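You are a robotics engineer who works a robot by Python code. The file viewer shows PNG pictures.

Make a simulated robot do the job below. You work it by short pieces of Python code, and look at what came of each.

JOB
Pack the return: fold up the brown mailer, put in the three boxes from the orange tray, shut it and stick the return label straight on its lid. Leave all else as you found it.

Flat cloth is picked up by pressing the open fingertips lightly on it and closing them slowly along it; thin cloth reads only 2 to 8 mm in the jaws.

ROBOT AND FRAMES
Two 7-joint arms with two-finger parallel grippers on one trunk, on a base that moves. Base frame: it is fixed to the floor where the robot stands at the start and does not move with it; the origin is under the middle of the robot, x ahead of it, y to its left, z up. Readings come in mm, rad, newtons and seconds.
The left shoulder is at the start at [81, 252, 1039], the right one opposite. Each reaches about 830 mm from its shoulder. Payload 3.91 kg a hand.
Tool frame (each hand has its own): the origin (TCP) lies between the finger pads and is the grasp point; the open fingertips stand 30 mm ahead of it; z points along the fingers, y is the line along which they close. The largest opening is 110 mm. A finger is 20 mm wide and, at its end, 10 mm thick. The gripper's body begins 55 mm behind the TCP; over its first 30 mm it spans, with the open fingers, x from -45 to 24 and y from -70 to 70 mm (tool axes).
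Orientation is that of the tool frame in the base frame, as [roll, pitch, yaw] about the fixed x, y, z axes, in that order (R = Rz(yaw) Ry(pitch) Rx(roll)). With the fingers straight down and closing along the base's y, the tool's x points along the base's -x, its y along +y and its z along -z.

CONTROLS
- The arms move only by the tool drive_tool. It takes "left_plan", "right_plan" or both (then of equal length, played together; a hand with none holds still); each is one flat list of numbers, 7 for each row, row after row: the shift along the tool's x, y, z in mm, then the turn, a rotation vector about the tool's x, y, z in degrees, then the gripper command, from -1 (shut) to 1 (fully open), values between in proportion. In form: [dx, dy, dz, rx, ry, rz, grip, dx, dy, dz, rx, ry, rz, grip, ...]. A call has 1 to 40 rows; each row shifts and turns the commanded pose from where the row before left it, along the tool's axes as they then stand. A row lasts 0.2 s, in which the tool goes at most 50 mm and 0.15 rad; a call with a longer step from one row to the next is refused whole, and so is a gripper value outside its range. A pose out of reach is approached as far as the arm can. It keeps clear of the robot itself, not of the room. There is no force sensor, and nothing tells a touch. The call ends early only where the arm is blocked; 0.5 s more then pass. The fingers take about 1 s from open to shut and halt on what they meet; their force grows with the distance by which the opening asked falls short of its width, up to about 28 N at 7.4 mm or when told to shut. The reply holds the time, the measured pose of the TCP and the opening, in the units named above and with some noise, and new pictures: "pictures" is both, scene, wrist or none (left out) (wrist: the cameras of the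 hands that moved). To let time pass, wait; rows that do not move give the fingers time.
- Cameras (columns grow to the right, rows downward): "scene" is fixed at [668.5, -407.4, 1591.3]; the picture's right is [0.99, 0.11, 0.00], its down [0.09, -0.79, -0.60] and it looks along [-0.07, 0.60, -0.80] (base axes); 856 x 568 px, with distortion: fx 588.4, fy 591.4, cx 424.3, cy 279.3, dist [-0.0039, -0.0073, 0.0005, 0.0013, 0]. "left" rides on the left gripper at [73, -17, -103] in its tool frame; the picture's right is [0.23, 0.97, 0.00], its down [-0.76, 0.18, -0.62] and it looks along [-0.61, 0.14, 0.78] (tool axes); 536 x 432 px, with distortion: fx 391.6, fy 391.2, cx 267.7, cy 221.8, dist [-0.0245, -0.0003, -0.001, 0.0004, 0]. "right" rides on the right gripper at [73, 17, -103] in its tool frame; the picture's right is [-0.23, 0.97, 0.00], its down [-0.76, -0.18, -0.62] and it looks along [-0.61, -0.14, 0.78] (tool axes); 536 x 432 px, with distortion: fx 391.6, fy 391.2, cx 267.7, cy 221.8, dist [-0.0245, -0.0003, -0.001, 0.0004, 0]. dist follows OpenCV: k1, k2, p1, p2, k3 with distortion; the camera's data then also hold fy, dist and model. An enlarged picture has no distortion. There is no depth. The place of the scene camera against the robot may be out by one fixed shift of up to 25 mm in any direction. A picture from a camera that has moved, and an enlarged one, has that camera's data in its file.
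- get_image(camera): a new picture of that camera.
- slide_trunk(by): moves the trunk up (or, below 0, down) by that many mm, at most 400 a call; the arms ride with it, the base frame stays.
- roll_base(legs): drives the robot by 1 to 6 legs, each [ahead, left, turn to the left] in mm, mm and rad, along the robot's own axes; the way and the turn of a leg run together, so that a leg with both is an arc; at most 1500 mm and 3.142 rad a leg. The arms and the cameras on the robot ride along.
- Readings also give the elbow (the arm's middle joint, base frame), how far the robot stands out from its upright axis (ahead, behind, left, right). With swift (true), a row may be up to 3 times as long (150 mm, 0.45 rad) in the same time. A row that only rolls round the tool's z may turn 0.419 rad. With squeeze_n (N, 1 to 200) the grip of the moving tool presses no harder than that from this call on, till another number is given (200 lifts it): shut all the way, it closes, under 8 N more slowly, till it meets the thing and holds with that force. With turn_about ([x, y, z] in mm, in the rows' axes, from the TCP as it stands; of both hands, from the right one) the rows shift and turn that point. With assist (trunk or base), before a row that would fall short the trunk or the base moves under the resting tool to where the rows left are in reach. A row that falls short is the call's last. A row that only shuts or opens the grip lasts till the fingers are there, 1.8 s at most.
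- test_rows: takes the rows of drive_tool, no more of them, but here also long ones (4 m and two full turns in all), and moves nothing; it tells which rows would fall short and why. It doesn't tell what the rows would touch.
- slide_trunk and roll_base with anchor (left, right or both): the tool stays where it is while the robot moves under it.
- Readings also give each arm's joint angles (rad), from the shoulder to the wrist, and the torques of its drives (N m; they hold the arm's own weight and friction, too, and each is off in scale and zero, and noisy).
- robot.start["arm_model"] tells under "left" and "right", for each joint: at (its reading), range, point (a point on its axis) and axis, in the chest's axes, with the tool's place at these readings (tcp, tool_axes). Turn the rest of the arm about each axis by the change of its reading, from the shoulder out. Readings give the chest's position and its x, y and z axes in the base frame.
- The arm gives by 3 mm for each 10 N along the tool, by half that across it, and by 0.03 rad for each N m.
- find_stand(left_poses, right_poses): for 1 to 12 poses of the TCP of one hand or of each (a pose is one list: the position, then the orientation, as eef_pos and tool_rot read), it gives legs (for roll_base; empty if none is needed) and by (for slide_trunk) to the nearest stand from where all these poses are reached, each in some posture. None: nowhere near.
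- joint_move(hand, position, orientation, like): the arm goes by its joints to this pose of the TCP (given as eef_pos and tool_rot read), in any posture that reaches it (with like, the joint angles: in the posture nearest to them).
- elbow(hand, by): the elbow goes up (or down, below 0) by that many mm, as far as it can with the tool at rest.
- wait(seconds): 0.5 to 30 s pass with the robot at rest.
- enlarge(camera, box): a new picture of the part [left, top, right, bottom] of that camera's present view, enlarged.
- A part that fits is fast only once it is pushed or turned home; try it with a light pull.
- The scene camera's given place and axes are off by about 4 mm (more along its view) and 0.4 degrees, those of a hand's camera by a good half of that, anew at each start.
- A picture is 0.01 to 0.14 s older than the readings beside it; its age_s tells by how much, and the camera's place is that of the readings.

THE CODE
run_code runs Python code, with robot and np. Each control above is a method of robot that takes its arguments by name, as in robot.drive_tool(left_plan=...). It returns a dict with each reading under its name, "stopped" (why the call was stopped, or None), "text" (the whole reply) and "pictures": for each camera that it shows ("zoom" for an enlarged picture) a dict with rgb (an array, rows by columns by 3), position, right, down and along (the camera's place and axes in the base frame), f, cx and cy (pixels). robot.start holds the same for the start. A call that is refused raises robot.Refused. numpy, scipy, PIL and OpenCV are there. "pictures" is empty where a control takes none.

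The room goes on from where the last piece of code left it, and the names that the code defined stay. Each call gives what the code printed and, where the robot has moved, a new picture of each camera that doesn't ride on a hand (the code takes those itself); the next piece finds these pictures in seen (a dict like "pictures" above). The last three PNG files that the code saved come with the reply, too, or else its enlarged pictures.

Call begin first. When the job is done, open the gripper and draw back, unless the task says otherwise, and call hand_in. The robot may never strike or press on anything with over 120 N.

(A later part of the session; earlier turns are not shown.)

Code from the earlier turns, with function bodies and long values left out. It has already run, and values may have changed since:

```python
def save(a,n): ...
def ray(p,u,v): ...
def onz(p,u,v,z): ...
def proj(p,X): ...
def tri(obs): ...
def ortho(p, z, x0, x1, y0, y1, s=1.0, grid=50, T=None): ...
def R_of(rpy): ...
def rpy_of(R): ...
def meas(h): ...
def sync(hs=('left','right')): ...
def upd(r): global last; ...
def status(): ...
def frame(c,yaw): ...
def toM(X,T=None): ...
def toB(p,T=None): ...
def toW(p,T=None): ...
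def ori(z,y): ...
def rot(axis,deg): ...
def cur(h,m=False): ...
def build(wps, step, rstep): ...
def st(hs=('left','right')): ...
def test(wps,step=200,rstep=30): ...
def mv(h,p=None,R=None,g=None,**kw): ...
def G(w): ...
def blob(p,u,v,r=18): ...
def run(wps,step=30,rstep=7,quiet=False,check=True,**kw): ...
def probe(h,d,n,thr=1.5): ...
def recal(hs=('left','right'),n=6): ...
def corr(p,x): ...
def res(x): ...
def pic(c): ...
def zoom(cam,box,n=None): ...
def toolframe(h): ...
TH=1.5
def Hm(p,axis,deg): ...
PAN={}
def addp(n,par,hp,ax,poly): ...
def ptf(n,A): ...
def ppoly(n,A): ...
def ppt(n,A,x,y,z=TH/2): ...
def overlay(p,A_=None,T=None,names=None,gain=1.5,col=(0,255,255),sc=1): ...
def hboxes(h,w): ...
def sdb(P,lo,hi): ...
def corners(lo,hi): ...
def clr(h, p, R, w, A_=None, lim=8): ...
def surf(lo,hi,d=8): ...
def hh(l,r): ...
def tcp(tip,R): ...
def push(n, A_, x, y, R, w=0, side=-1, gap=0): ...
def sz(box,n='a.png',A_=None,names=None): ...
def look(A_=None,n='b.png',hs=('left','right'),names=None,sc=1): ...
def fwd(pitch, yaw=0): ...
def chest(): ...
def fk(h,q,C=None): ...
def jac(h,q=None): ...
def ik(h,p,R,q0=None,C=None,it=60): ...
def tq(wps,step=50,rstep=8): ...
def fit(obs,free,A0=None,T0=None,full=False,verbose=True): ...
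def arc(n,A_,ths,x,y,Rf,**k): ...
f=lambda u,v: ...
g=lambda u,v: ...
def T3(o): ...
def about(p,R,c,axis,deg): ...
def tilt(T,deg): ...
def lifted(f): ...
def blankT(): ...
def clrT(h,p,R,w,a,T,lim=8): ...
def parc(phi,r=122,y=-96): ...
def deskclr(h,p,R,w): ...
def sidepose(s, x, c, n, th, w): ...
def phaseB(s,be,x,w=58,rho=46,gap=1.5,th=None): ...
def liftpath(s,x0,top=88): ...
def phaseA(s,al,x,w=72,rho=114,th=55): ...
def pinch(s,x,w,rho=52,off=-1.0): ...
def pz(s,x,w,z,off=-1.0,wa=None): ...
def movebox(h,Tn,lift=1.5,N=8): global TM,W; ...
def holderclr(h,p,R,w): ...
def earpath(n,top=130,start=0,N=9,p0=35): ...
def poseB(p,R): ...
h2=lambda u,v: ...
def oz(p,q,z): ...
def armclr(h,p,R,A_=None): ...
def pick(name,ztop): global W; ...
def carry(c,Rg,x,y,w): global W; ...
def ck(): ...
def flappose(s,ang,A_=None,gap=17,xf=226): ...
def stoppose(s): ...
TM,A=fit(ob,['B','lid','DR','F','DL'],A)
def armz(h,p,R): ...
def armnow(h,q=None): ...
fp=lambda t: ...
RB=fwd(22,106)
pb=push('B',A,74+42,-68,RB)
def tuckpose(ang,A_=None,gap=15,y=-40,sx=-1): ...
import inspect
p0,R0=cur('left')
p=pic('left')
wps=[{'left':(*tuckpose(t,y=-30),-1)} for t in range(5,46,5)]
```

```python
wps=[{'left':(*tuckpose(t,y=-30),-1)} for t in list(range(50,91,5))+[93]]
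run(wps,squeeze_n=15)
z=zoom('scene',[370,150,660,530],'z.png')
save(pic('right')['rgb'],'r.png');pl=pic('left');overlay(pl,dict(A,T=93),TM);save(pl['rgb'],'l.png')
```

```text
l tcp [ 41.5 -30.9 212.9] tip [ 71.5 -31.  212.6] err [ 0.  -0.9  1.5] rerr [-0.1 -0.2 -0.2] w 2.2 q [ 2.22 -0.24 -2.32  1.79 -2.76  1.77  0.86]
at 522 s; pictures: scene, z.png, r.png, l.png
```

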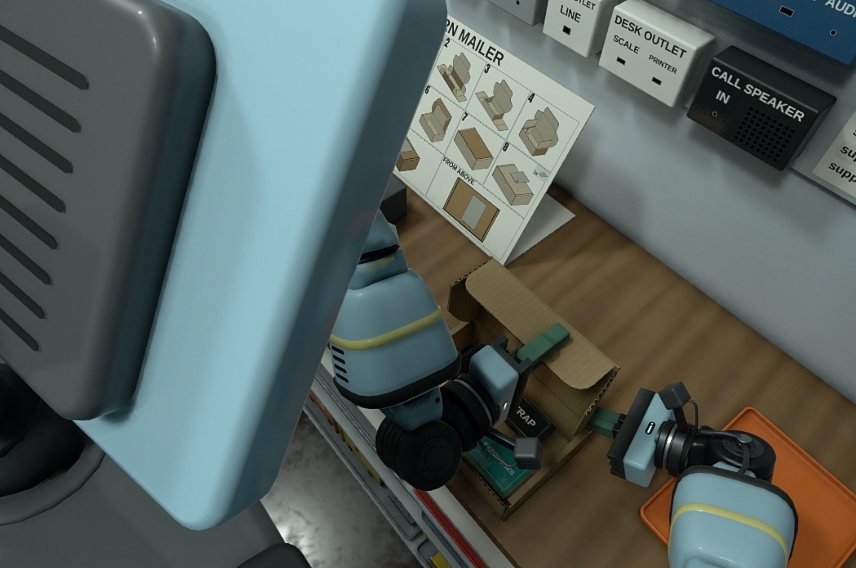

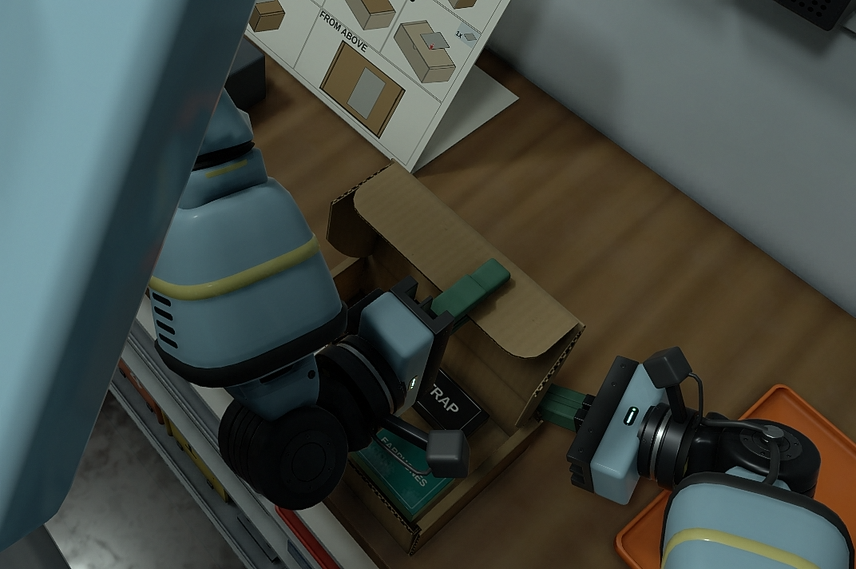

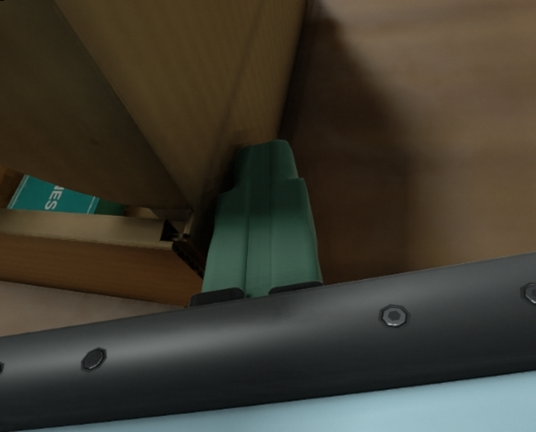

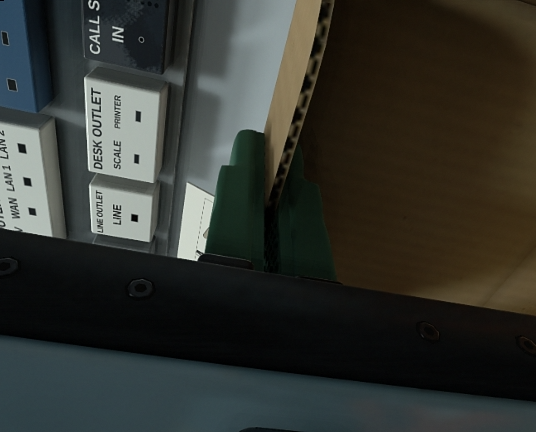

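```python
wps=[{'left':(*tuckpose(t,y=-30),-1)} for t in [85,80,75,70,65,60,56]]
run(wps,squeeze_n=15)
p0,R0=cur('left')
run([{'left':(p0,R0,G(30)),'n':1}])
pl=pic('left');save(pl['rgb'],'l.png')
z=zoom('scene',[370,150,660,530],'z.png')
```

```text
l tcp [ 52.3 -29.4 239.8] tip [ 76.1 -29.5 221.5] err [1.5 0.6 1.4] rerr [ 0.1 -0.1 -0.1] w 2.2 q [ 2.32 -0.   -1.98  1.77 -2.21  1.36  0.41]
l tcp [ 52.1 -29.2 239.7] tip [ 75.9 -29.2 221.4] err [1.3 0.8 1.3] rerr [ 0.1 -0.1  0. ] w 30.4 q [ 2.32 -0.   -1.98  1.78 -2.21  1.36  0.41]
at 524 s; pictures: scene, l.png, z.png
```

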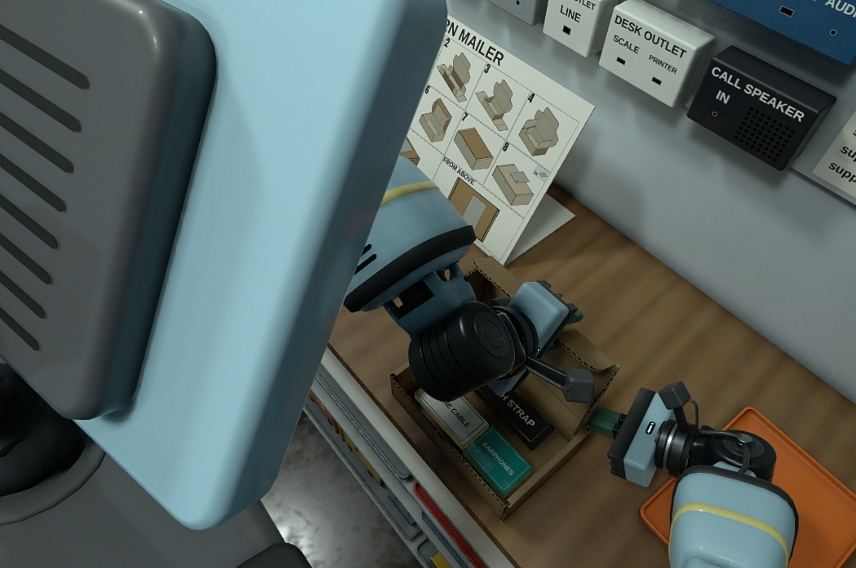

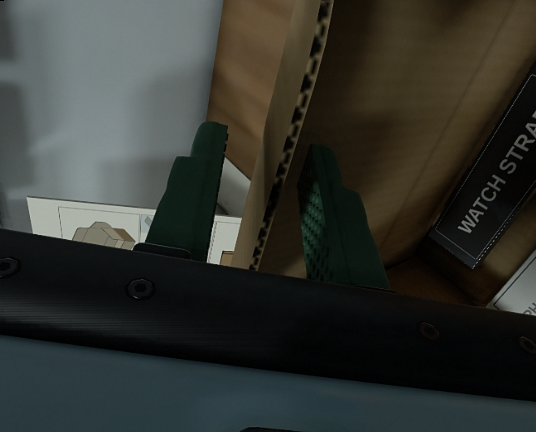

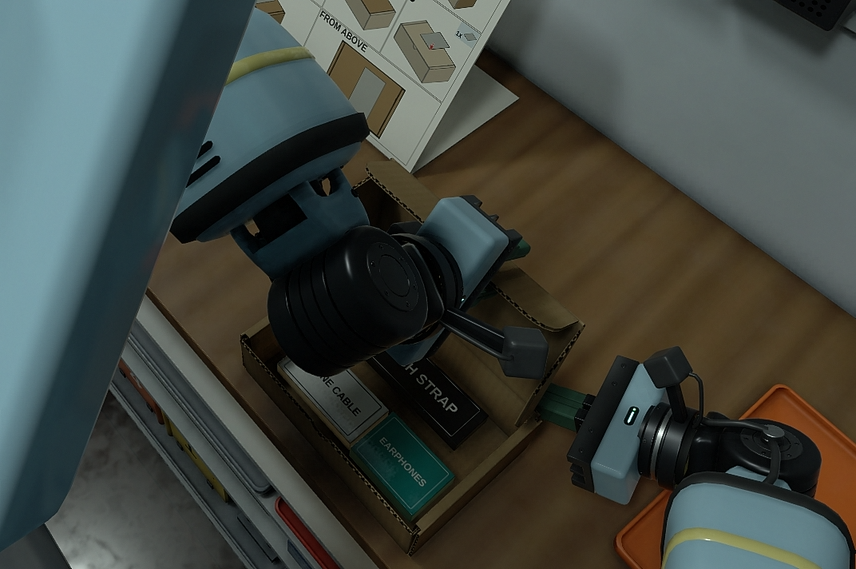

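```python
p0,R0=cur('left')
run([{'left':(p0-62*R0[:,2],R0,G(30))}])
A['T']=55
pl=pic('left');print(overlay(pl,A,TM) is None)
z=zoom('scene',[370,215,660,530],'z.png')
o=overlay(z,A,TM)
print(type(o))
save(np.asarray(o),'zo.png')
save(np.asarray(overlay(pl,A,TM,sc=1)),'lo.png')
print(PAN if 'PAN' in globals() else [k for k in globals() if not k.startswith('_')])
```

```text
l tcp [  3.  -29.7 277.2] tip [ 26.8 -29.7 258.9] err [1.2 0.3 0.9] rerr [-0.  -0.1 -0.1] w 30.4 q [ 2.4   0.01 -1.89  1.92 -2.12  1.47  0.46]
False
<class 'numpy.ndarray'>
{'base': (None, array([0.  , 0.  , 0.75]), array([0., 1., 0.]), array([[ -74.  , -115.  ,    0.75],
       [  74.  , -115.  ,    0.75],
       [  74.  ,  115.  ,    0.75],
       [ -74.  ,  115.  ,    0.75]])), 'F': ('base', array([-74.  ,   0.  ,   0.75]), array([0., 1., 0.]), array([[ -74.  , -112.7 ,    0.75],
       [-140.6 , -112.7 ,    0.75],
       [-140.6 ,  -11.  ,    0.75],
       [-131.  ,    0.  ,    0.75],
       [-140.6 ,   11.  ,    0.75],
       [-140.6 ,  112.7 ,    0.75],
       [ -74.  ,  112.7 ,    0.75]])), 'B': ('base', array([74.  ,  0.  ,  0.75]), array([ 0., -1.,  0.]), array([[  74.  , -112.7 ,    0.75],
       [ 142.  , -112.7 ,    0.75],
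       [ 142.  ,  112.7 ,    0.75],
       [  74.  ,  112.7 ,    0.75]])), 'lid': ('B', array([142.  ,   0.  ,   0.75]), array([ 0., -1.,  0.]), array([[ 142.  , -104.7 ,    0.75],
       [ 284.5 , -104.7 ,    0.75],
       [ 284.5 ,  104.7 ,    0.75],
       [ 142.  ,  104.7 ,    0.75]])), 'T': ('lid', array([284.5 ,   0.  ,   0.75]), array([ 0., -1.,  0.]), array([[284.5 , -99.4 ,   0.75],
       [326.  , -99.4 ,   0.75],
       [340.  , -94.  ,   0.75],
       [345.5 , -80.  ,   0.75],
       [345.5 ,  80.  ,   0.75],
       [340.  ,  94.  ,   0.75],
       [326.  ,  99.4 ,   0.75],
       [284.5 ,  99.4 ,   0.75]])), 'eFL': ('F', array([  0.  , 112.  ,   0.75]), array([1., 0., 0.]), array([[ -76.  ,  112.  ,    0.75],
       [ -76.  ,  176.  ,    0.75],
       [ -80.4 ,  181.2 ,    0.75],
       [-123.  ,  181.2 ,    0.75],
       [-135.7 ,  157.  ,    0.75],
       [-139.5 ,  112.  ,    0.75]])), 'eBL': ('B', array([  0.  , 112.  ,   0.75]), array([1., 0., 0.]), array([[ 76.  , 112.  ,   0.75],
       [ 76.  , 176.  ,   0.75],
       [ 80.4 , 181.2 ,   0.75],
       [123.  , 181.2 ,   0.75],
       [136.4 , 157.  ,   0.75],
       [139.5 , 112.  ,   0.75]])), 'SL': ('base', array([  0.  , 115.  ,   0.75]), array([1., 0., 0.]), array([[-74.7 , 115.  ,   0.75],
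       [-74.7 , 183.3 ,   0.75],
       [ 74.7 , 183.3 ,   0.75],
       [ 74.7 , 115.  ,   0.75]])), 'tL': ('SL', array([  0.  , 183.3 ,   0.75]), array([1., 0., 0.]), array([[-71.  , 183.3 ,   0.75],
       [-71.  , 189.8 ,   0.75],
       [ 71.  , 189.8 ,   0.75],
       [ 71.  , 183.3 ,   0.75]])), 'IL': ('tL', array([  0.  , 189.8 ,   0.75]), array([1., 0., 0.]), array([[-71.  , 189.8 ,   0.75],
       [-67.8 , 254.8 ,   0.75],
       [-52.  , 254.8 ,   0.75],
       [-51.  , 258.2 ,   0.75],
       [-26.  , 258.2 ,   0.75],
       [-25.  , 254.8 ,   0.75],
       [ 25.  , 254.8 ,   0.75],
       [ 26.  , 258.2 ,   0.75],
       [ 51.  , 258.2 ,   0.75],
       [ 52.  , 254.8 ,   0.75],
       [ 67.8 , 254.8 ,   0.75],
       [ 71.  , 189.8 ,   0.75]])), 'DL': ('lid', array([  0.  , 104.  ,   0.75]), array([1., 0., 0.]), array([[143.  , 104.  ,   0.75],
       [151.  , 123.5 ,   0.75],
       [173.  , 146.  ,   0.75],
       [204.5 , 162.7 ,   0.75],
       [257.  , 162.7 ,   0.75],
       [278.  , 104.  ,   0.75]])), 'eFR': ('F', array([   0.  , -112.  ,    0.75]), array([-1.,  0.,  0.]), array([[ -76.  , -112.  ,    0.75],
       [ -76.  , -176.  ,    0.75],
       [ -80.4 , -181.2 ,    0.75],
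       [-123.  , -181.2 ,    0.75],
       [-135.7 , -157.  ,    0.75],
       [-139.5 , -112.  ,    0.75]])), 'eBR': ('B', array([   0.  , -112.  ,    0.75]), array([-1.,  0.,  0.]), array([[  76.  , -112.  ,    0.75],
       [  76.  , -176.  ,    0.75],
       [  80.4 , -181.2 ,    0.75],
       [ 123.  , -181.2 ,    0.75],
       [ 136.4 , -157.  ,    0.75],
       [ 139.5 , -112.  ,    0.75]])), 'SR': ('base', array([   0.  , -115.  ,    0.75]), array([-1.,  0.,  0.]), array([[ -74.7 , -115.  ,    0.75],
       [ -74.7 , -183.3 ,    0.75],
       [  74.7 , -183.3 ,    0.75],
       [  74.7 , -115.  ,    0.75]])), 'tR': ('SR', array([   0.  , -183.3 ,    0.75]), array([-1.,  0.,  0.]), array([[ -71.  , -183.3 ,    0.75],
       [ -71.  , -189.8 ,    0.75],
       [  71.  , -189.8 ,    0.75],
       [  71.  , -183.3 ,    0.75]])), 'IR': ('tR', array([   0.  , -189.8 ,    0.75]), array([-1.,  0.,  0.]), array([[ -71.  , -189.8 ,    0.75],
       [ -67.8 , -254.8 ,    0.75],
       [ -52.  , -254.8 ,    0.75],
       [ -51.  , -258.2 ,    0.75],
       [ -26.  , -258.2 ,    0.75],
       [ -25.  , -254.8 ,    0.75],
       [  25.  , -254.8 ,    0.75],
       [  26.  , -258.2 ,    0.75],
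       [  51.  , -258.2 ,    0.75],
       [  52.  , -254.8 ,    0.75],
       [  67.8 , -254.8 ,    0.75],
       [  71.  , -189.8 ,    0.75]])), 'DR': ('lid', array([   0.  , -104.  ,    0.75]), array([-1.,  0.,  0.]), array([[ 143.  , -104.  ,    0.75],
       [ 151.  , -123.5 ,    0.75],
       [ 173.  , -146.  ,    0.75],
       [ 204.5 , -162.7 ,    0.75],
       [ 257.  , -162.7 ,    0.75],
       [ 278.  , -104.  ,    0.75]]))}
at 525 s; pictures: scene, z.png, zo.png, lo.png
```

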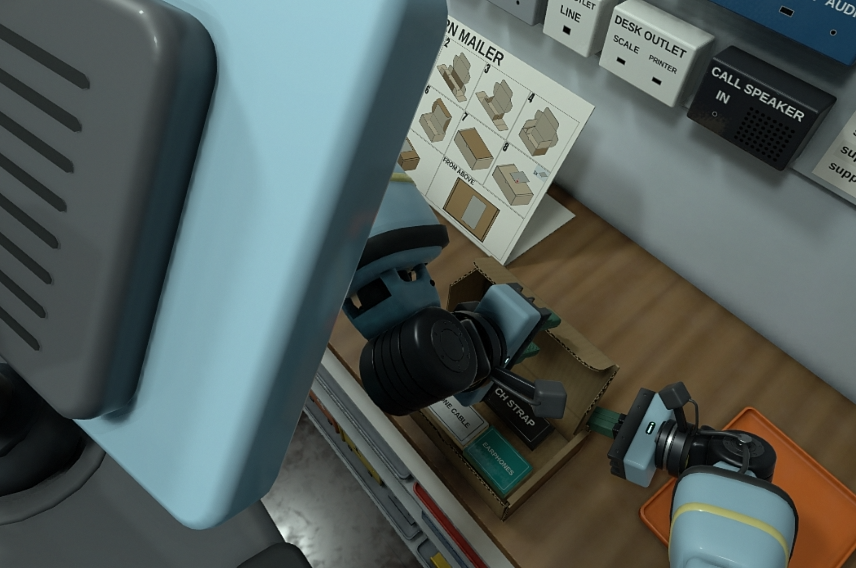

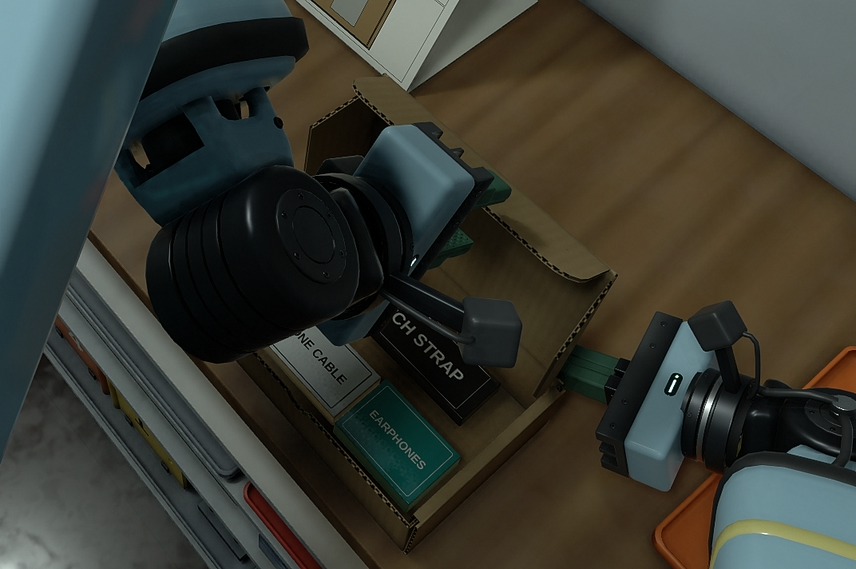

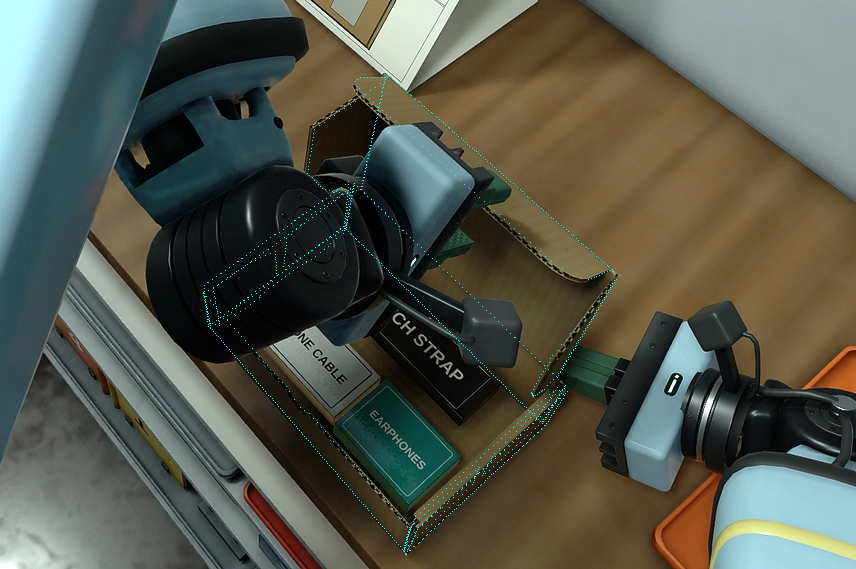

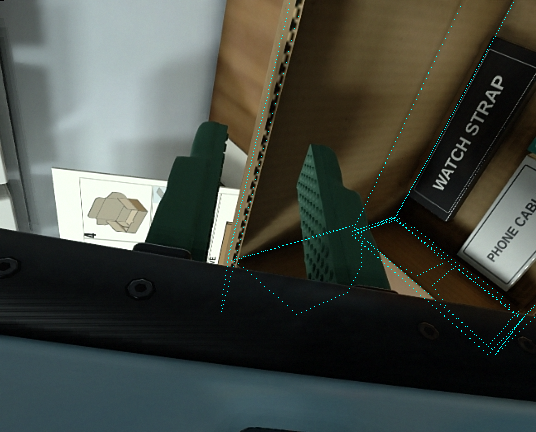

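```python
def AG(g,T): return dict(A,lid=180-g-A['B'],T=T)
def Rp(p,sx=-1):
    z=np.array([np.cos(np.radians(p)),0,-np.sin(np.radians(p))]);x=np.array([0,sx*1.,0]);return np.stack([x,np.cross(z,x),z],1)
WC=46;RHO=42;YC=-45
def cradle(g,T,p,gap=0,w=WC,rho=RHO,y=YC):
    a=AG(g,T);R=Rp(p);nu=90+g-T
    if p<nu: P=ppt('T',a,284.5+rho+10,y,-gap);tip=P-(w/2+10)*R[:,1]
    else: P=ppt('T',a,284.5+rho,y,-gap);tip=P-(w/2)*R[:,1]
    return tcp(tip,R),R
def info(g,T,p,**k):
    q,R=cradle(g,T,p,**k);a=AG(g,T);w=k.get('w',WC)
    U=q+30*R[:,2]-w/2*R[:,1];Tl=ptf('lid',a);u=Tl[:3,:3].T@(U-Tl[:3,3])
    tt=ppt('T',a,345.5,0,0);Lo=q+30*R[:,2]+(w/2+10.5)*R[:,1]
    print(g,T,p,'tcp',q.round(1),'upper over lid %.1f overlap %.1f'%(-u[2],284.5-u[0]),'tucktip',tt[[0,2]].round(1),'lowerouter',Lo[[0,2]].round(1))
path=[(93.7,55,52),(93.7,65,52),(92,74,52),(85,75,52),(75,75,52),(65,75,52),(55,75,52),(45,76,50),(40,82,48),(36,90,47),(32,96,46),(28,97,45),(24,97,44),(20,97,42)]
for s in path: info(*s)
print(ppt('F',A,-140.6,0,TH),ppt('lid',AG(0,90),142,0),ppt('lid',AG(0,90),284.5,0))
p0,R0=cur('left')
q,R=cradle(93.7,55,52,gap=8)
wps=[{'left':(np.array([q[0]-35,YC,q[2]+8]),R,G(WC))},{'left':(q,R,G(WC))}]+[{'left':(*cradle(*s),G(WC))} for s in path]
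print(tq(wps))
```

```text
93.7 55 52 tcp [ 53.8 -45.  287.9] upper over lid -1.1 overlap -67.7 tucktip [ 39.3 249.6] lowerouter [ 45.9 243.7]
93.7 65 52 tcp [ 48.7 -45.  280.5] upper over lid -5.7 overlap -59.9 tucktip [ 33.3 240.8] lowerouter [ 40.8 236.2]
92 74 52 tcp [ 40.5 -45.  271.8] upper over lid -7.6 overlap -51.1 tucktip [ 24.4 230.7] lowerouter [ 32.6 227.6]
85 75 52 tcp [ 21.3 -45.  264.4] upper over lid -3.8 overlap -44.7 tucktip [  4.9 222. ] lowerouter [ 13.3 220.1]
75 75 52 tcp [ -4.1 -45.  251. ] upper over lid 0.8 overlap -36.1 tucktip [-20.7 207.1] lowerouter [-12.1 206.8]
65 75 52 tcp [-26.8 -45.  233.5] upper over lid 3.8 overlap -26.8 tucktip [-43.2 188. ] lowerouter [-34.7 189.2]
55 75 52 tcp [-46.1 -45.  212.3] upper over lid 5.1 overlap -17.1 tucktip [-62.1 165.2] lowerouter [-54. 168.]
45 76 50 tcp [-62.5 -45.  187.5] upper over lid 4.8 overlap -8.4 tucktip [-76.2 138.7] lowerouter [-68.9 143. ]
40 82 48 tcp [-66.6 -45.  170.4] upper over lid 3.3 overlap -0.2 tucktip [-77.8 120. ] lowerouter [-71.5 125.7]
36 90 47 tcp [-67.  -45.  156.5] upper over lid 2.4 overlap 8.0 tucktip [-74.5 103.5] lowerouter [-71.  111.7]
32 96 46 tcp [-67.  -45.  144.3] upper over lid 2.0 overlap 14.8 tucktip [-71.   89.7] lowerouter [-70.3  99.5]
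28 97 45 tcp [-69.3 -45.  134.1] upper over lid 1.5 overlap 17.8 tucktip [-71.2  78.9] lowerouter [-71.8  89.2]
24 97 44 tcp [-71.6 -45.  124.1] upper over lid 0.7 overlap 20.1 tucktip [-71.5  68.5] lowerouter [-73.3  79.1]
20 97 42 tcp [-73.8 -45.  113.8] upper over lid 0.1 overlap 21.6 tucktip [-71.1  58.1] lowerouter [-73.9  68.9]
[-77.579   0.     67.258] [77.22   0.    68.674] [-65.28    0.     68.674]
every row is in reach
at 525 s; pictures: scene
```

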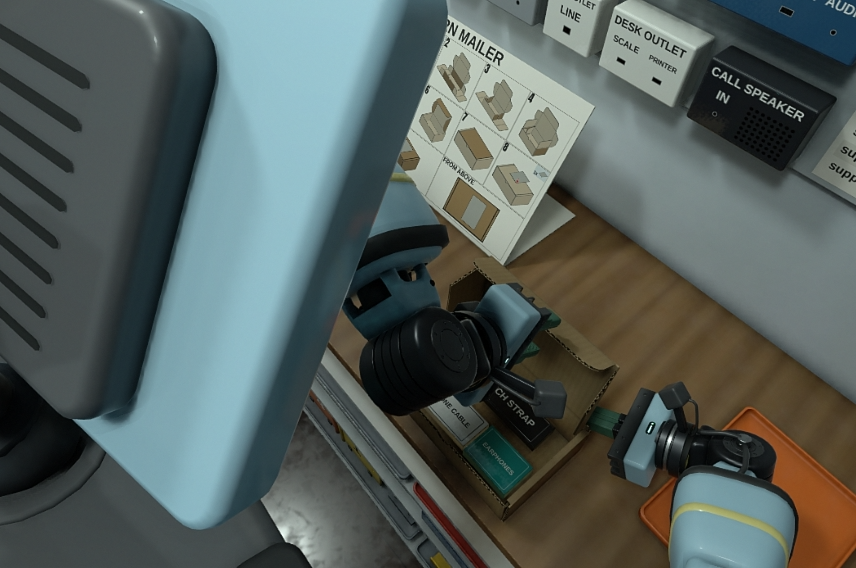

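```python
q,R=cradle(93.7,55,52,gap=10)
wps=[{'left':(np.array([q[0]-40,YC,q[2]+8]),R,G(WC))},{'left':(q+[-12,0,6],R,G(WC))},{'left':(q,R,G(WC))}]
print(tq(wps))
run(wps,step=20)
def look(a=None,sc=1.5):
    global pl,z
    pl=pic('left');z=zoom('scene',[370,215,660,530])
    save(np.asarray(overlay(pl,a,TM,names=['lid','T','F','DL','DR','tL','tR'],sc=sc)),'lo.png')
    save(np.asarray(overlay(z,a,TM,names=['lid','T','F','DL','DR','tL','tR'])),'zo.png')
look(A)
```

```text
every row is in reach
l tcp [ 60.5 -44.5 295.4] tip [ 78.9 -44.6 271.7] err [ 0.4  0.5 -0.3] rerr [-0.2  0.2  0. ] w 45.8 q [ 2.34  0.02 -1.78  1.57 -1.86  1.37  0.05]
at 527 s; pictures: scene, lo.png, zo.png
```

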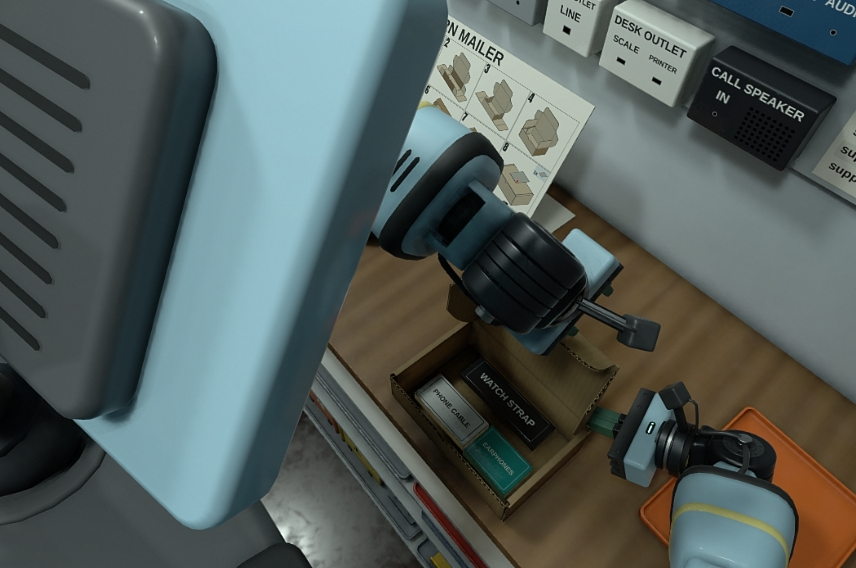

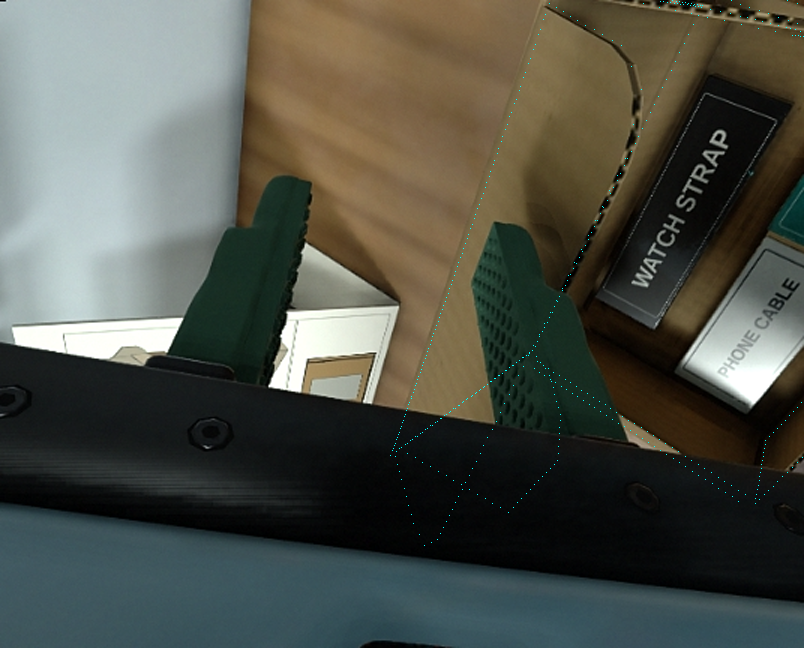

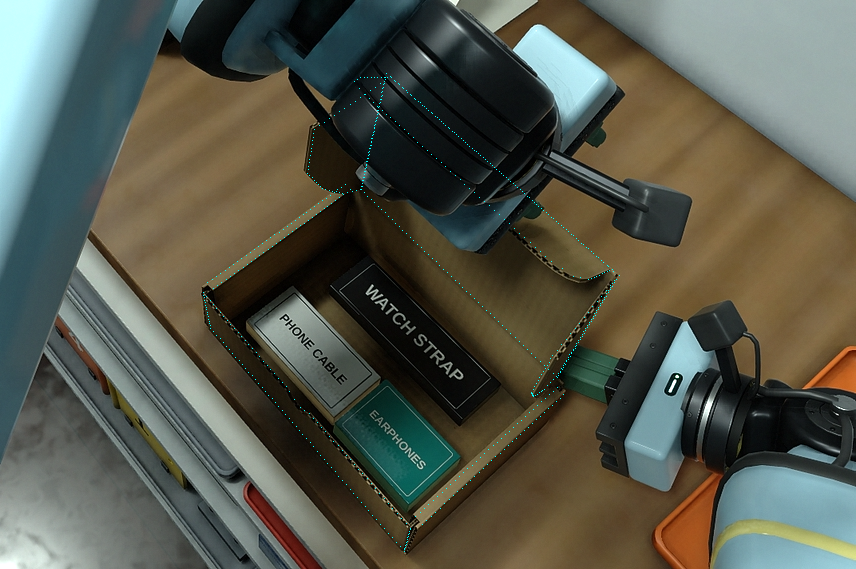

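```python
run([{'left':(*cradle(*s),G(WC))} for s in path[:5]],step=8)
look(AG(75,75))
```

```text
l tcp [ -5.1 -45.1 252.2] tip [ 13.3 -45.2 228.5] err [-1.  -0.1  1.2] rerr [-0.2  0.   0.1] w 45.4 q [ 2.31  0.   -1.82  1.79 -1.93  1.41  0.3 ]
at 530 s; pictures: scene, lo.png, zo.png
```

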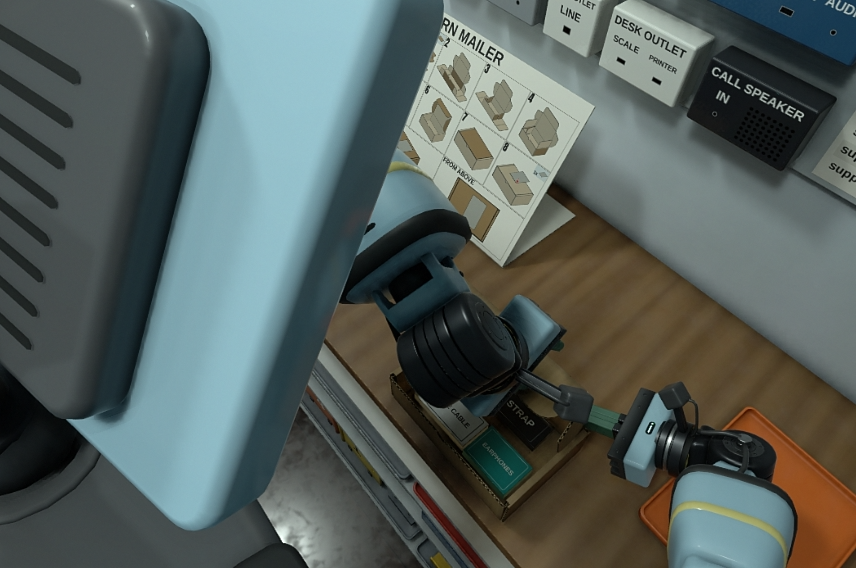

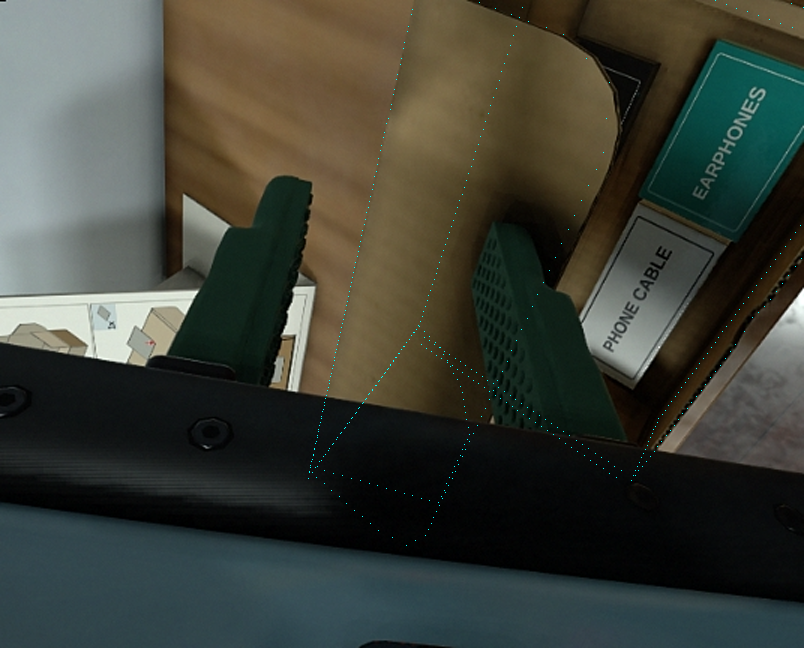

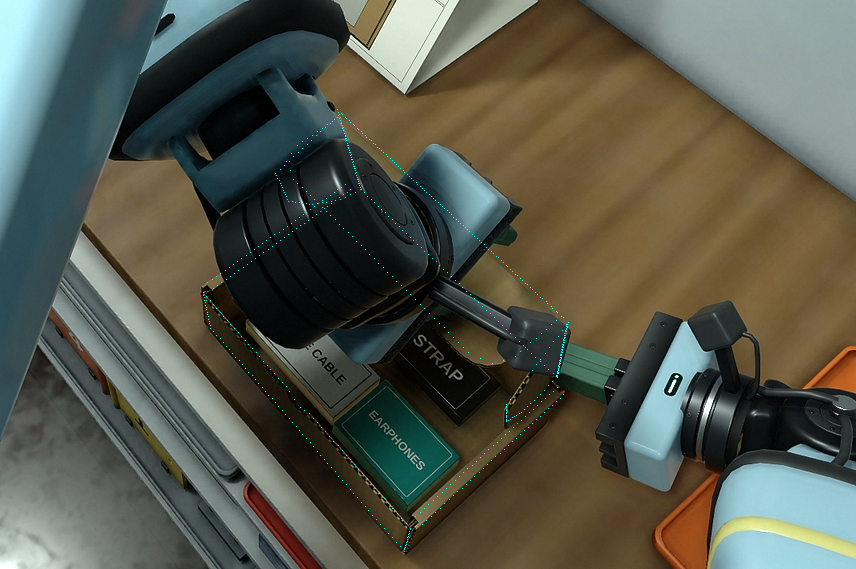

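```python
run([{'left':(*cradle(*s),G(WC))} for s in [(70,75,52),(65,75,52),(60,75,52),(55,75,52)]],step=8)
look(AG(55,75));save(pic('right')['rgb'],'r.png')
```

```text
l tcp [-47.9 -45.2 212.9] tip [-29.4 -45.2 189.2] err [-1.8 -0.2  0.6] rerr [-0.2  0.   0.1] w 45.6 q [ 2.28 -0.04 -1.88  1.91 -1.99  1.43  0.48]
at 532 s; pictures: scene, lo.png, zo.png, r.png
```

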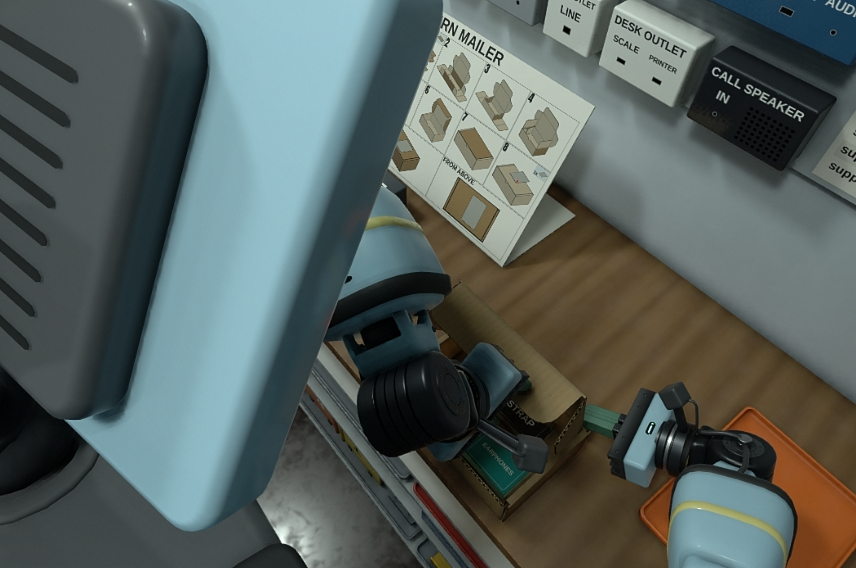

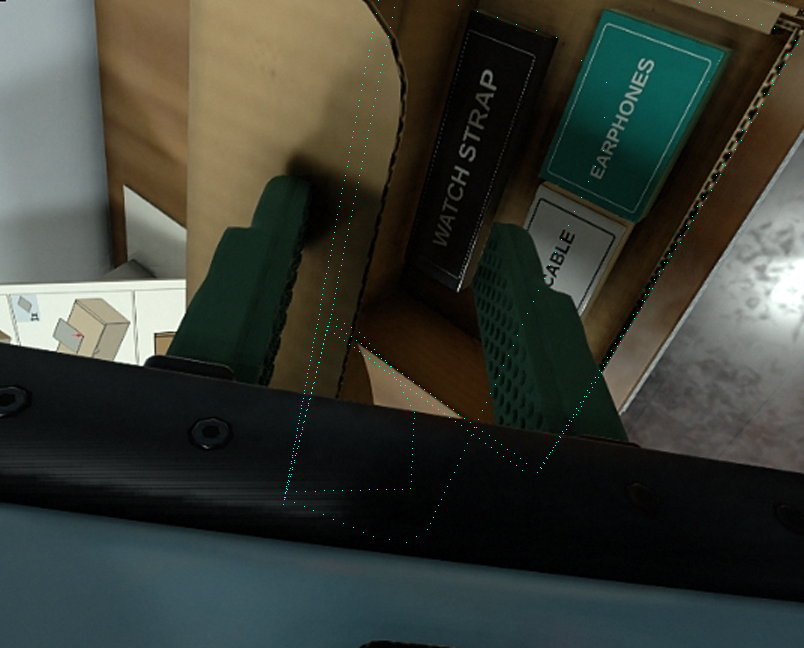

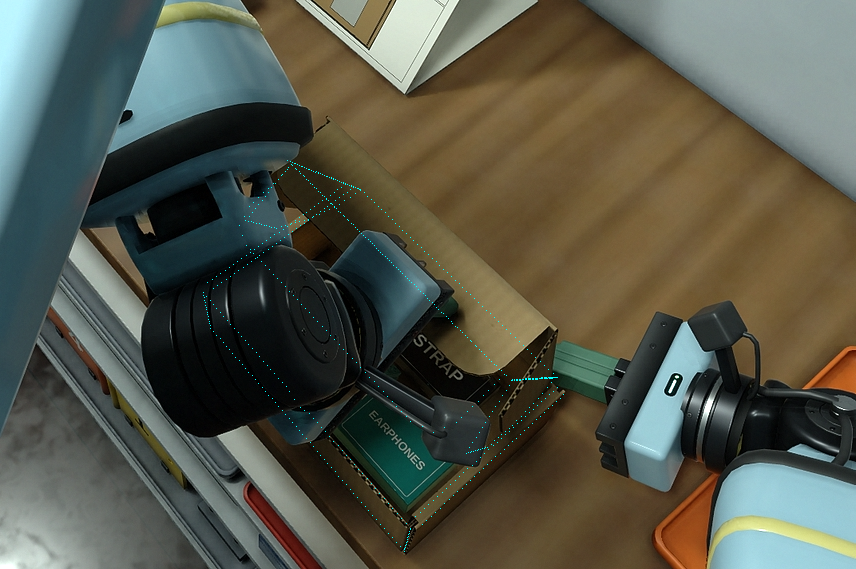

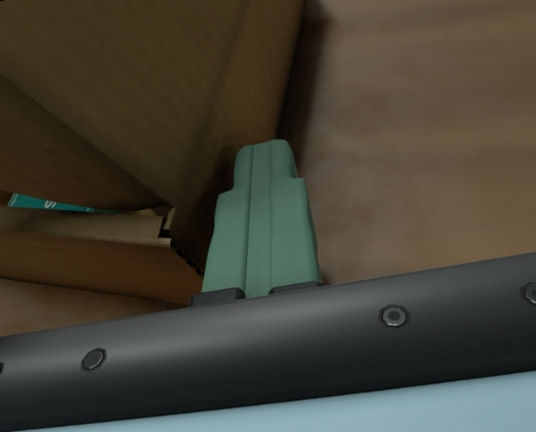

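```python
zr=zoom('right',[0,90,268,306]);save(np.clip(zr['rgb']*2.0,0,255).astype(np.uint8),'r.png')
z2=zoom('scene',[520,385,620,470]);save(np.clip(z2['rgb']*2.0,0,255).astype(np.uint8),'z2.png')
zl=zoom('left',[190,170,390,330]);save(np.clip(zl['rgb']*2.0,0,255).astype(np.uint8),'l.png')
Tn,An=fit([(z,'lid',284.5,-104.7,556,328),(z,'lid',284.5,104.7,327,117),(z,'T',326,-99.4,497,368),(pl,'T',345.5,-80,405/1.5,85/1.5),(pl,'T',345.5,0,358/1.5,310/1.5)][:4],['lid','T'],A0=AG(75,70),full='fixed')
print(180-An['B']-An['lid'])
```

```text
dx,dy,yaw,dz,roll,pitch [-0.  0.  0.  0. -0. -0.] {'lid': 20.9, 'T': 76.2} res [2.5 0.7 4.5 5.7]
71.79326958004417
at 532 s; pictures: r.png, z2.png, l.png
```

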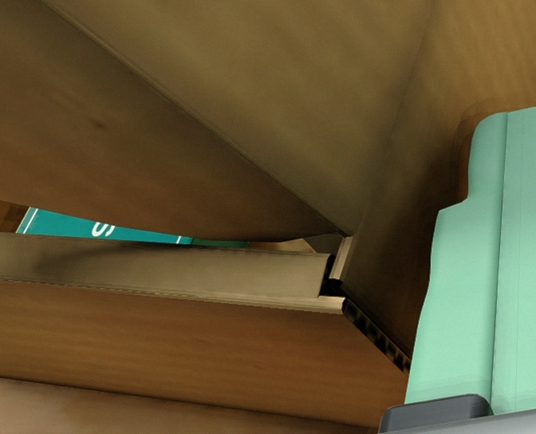

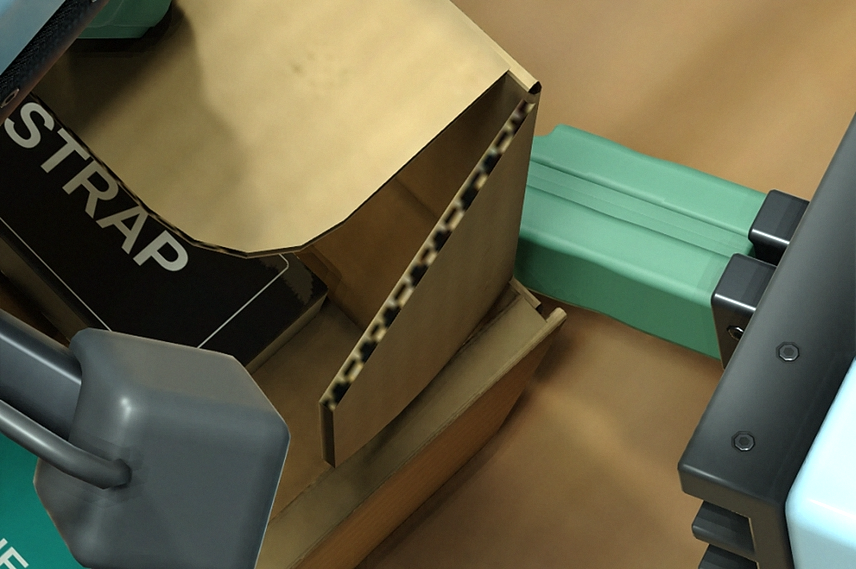

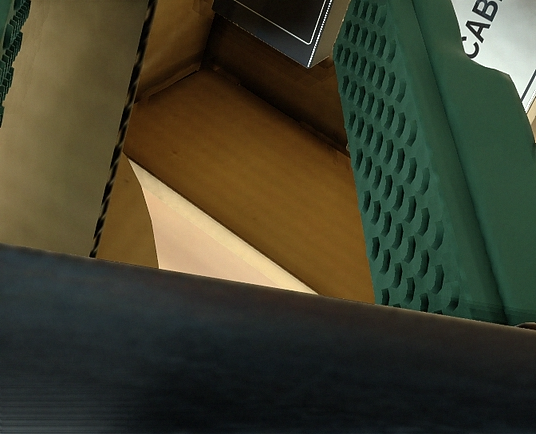

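```python
Tn,An=fit([(z2,'lid',284.5,-104.7,538,88),(z,'lid',284.5,104.7,327,117),(z2,'T',345.5,-80,245,255),(pl,'T',345.5,-80,403/1.5,80/1.5),(z2,'DR',257,-162.7,325,402),(z2,'DR',204.5,-162.7,330,466)],['lid','T','DR'],A0=AG(72,76),full='fixed')
print(180-An['B']-An['lid'])
p0,R0=cur('left',True);U=p0+30*R0[:,2]-22.8*R0[:,1];Tt=ptf('T',An);print(U,Tt[:3,:3].T@(U-Tt[:3,3]))
look(An)
save(np.asarray(overlay(z2,An,TM,gain=2)),'z2.png')
```

```text
dx,dy,yaw,dz,roll,pitch [-0. -0.  0. -0.  0. -0.] {'lid': 20.9, 'T': 76.2, 'DR': 82.1} res [ 0.9  0.7 14.5  6.8  0.7  3.8]
71.80392023379778
[-11.43  -45.158 203.274] [328.582 -45.158  -1.844]
at 532 s; pictures: lo.png, zo.png, z2.png
```

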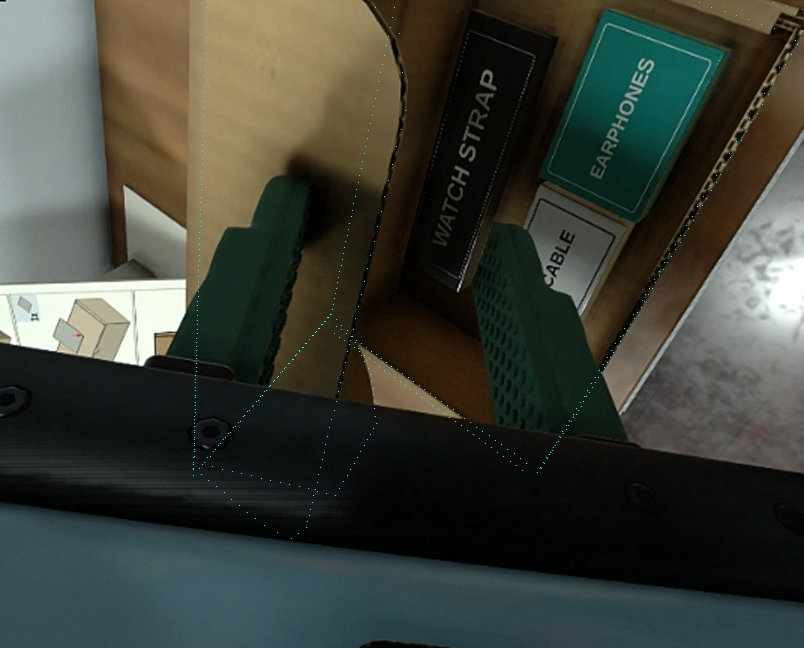

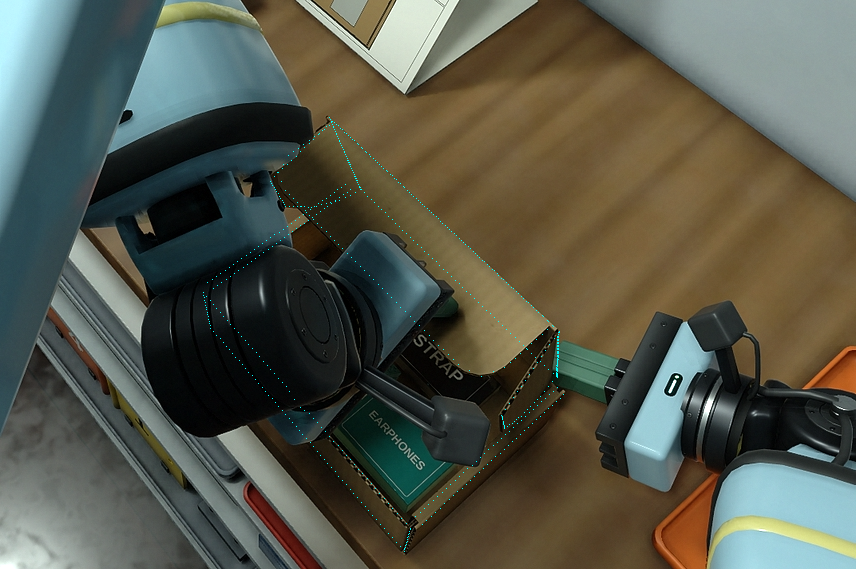

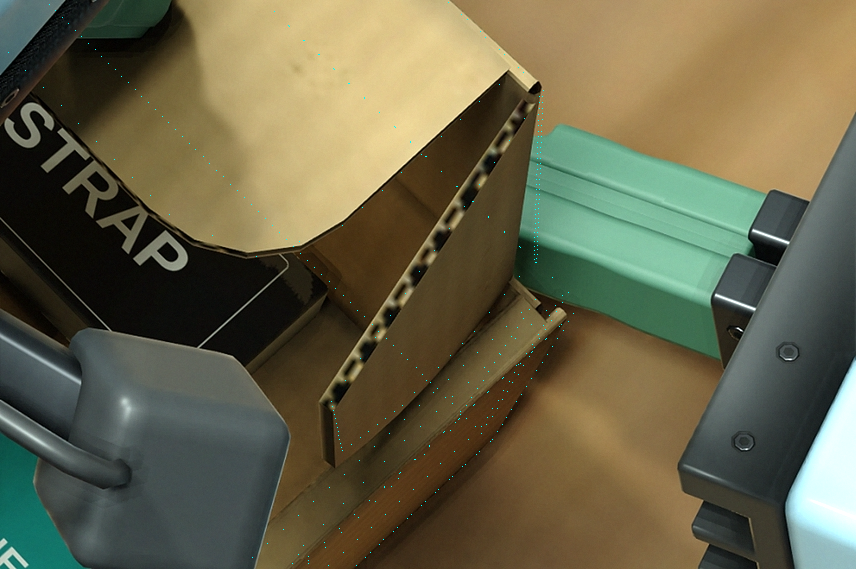

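```python
obs=[(z2,'lid',284.5,-104.7,538,88),(z,'lid',284.5,104.7,327,117),(z2,'lid',143,-104.7,515,277),
(z2,'T',286,-99.4,510,70),(z2,'T',325.5,-99.4,348,218),(z2,'T',335.5,-96.7,300,247),(z2,'T',342.8,-89.4,245,255),(z2,'T',345.5,-79.4,195,243),
(pl,'T',345.5,-79.4,404/1.5,85/1.5),(pl,'T',342.8,-89.4,392/1.5,38/1.5),(z2,'DR',257,-162.7,325,402),(z2,'DR',204.5,-162.7,330,466)]
Tn,An=fit(obs,['B','lid','T','DR'],A0=AG(72,76),full='fixed')
print(180-An['B']-An['lid'])
Tt=ptf('T',An);print(U,Tt[:3,:3].T@(U-Tt[:3,3]))
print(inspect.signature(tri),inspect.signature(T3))
def tr(*o):
    return toW(tri(o)[0]) 
try:
    print(T3([(z2,195,243),(pl,404/1.5,85/1.5)]))
except Exception as e: print(e)
save(np.asarray(overlay(z2,An,TM,gain=2)),'z2.png');save(np.asarray(overlay(pl,An,TM,sc=1.5)),'lo.png')
```

```text
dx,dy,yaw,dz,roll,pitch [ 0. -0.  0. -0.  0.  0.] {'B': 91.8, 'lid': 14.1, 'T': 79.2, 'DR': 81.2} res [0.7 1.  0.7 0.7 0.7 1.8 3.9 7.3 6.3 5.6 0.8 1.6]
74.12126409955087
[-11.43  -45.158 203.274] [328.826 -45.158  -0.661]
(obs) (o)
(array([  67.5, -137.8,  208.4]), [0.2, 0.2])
at 532 s; pictures: z2.png, lo.png
```

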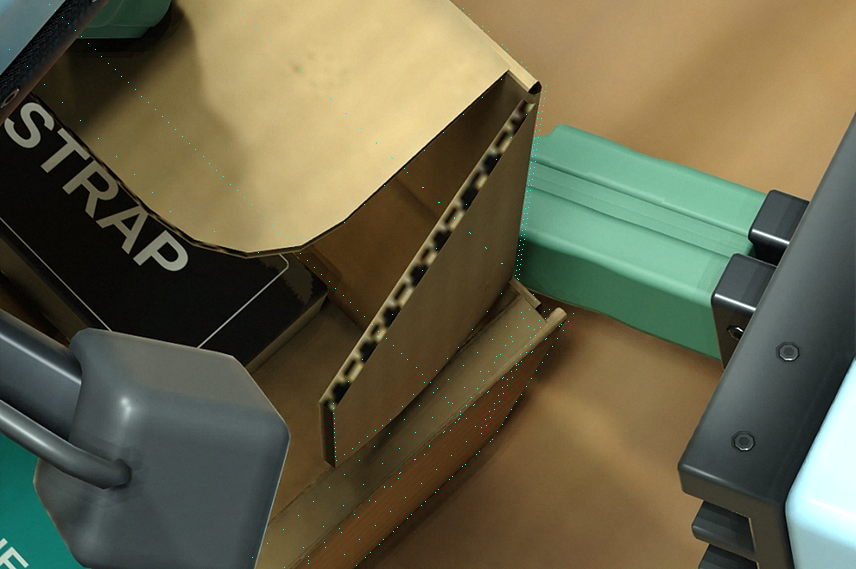

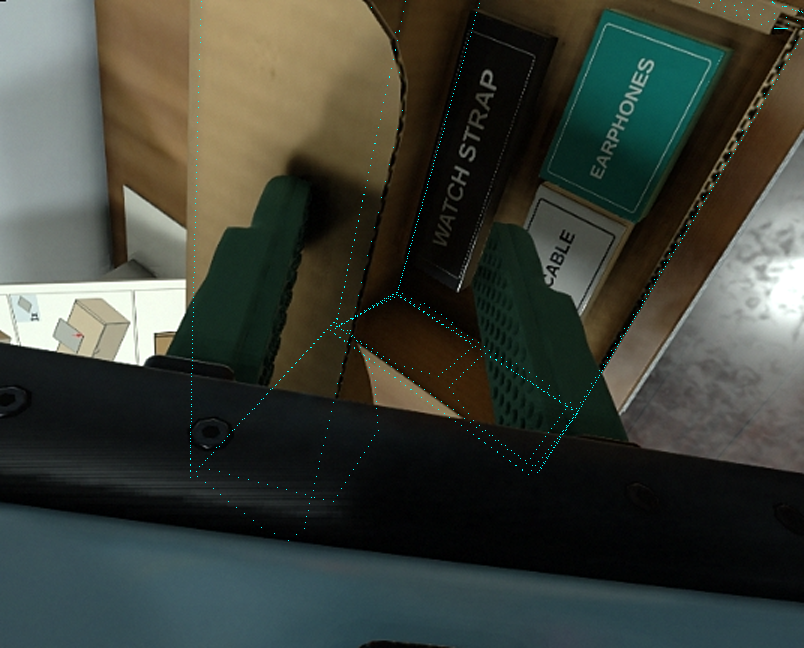

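```python
A['B']=91.8
def cradU(g,T,p,rho=44.3,w=WC,y=YC,gap=0.7):
    a=AG(g,T);R=Rp(p);P=ppt('T',a,284.5+rho,y,-gap);return tcp(P+w/2*R[:,1],R),R
print(cradU(74.1,79.2,52)[0],cur('left'))
run([{'left':(*cradU(*s),G(WC))} for s in [(73.5,84,52),(70,86,52),(65,86,52)]],step=5)
look(AG(65,86))
z2=zoom('scene',[500,385,620,480]);save(np.asarray(overlay(z2,AG(65,86),TM,names=['lid','T','DR','tR'],gain=2)),'z2.png')
```

```text
[-48.023 -45.    212.751] (array([-46.101, -45.   , 212.28 ]), array([[-0.   , -0.788,  0.616],
       [-1.   , -0.   ,  0.   ],
       [ 0.   , -0.616, -0.788]]))
l tcp [-66.8 -45.6 193. ] tip [-48.3 -45.7 169.4] err [-0.  -0.6  0.2] rerr [-0.2 -0.1 -0. ] w 45.7 q [ 2.25 -0.08 -1.9   1.95 -2.02  1.46  0.56]
at 534 s; pictures: scene, lo.png, zo.png, z2.png
```

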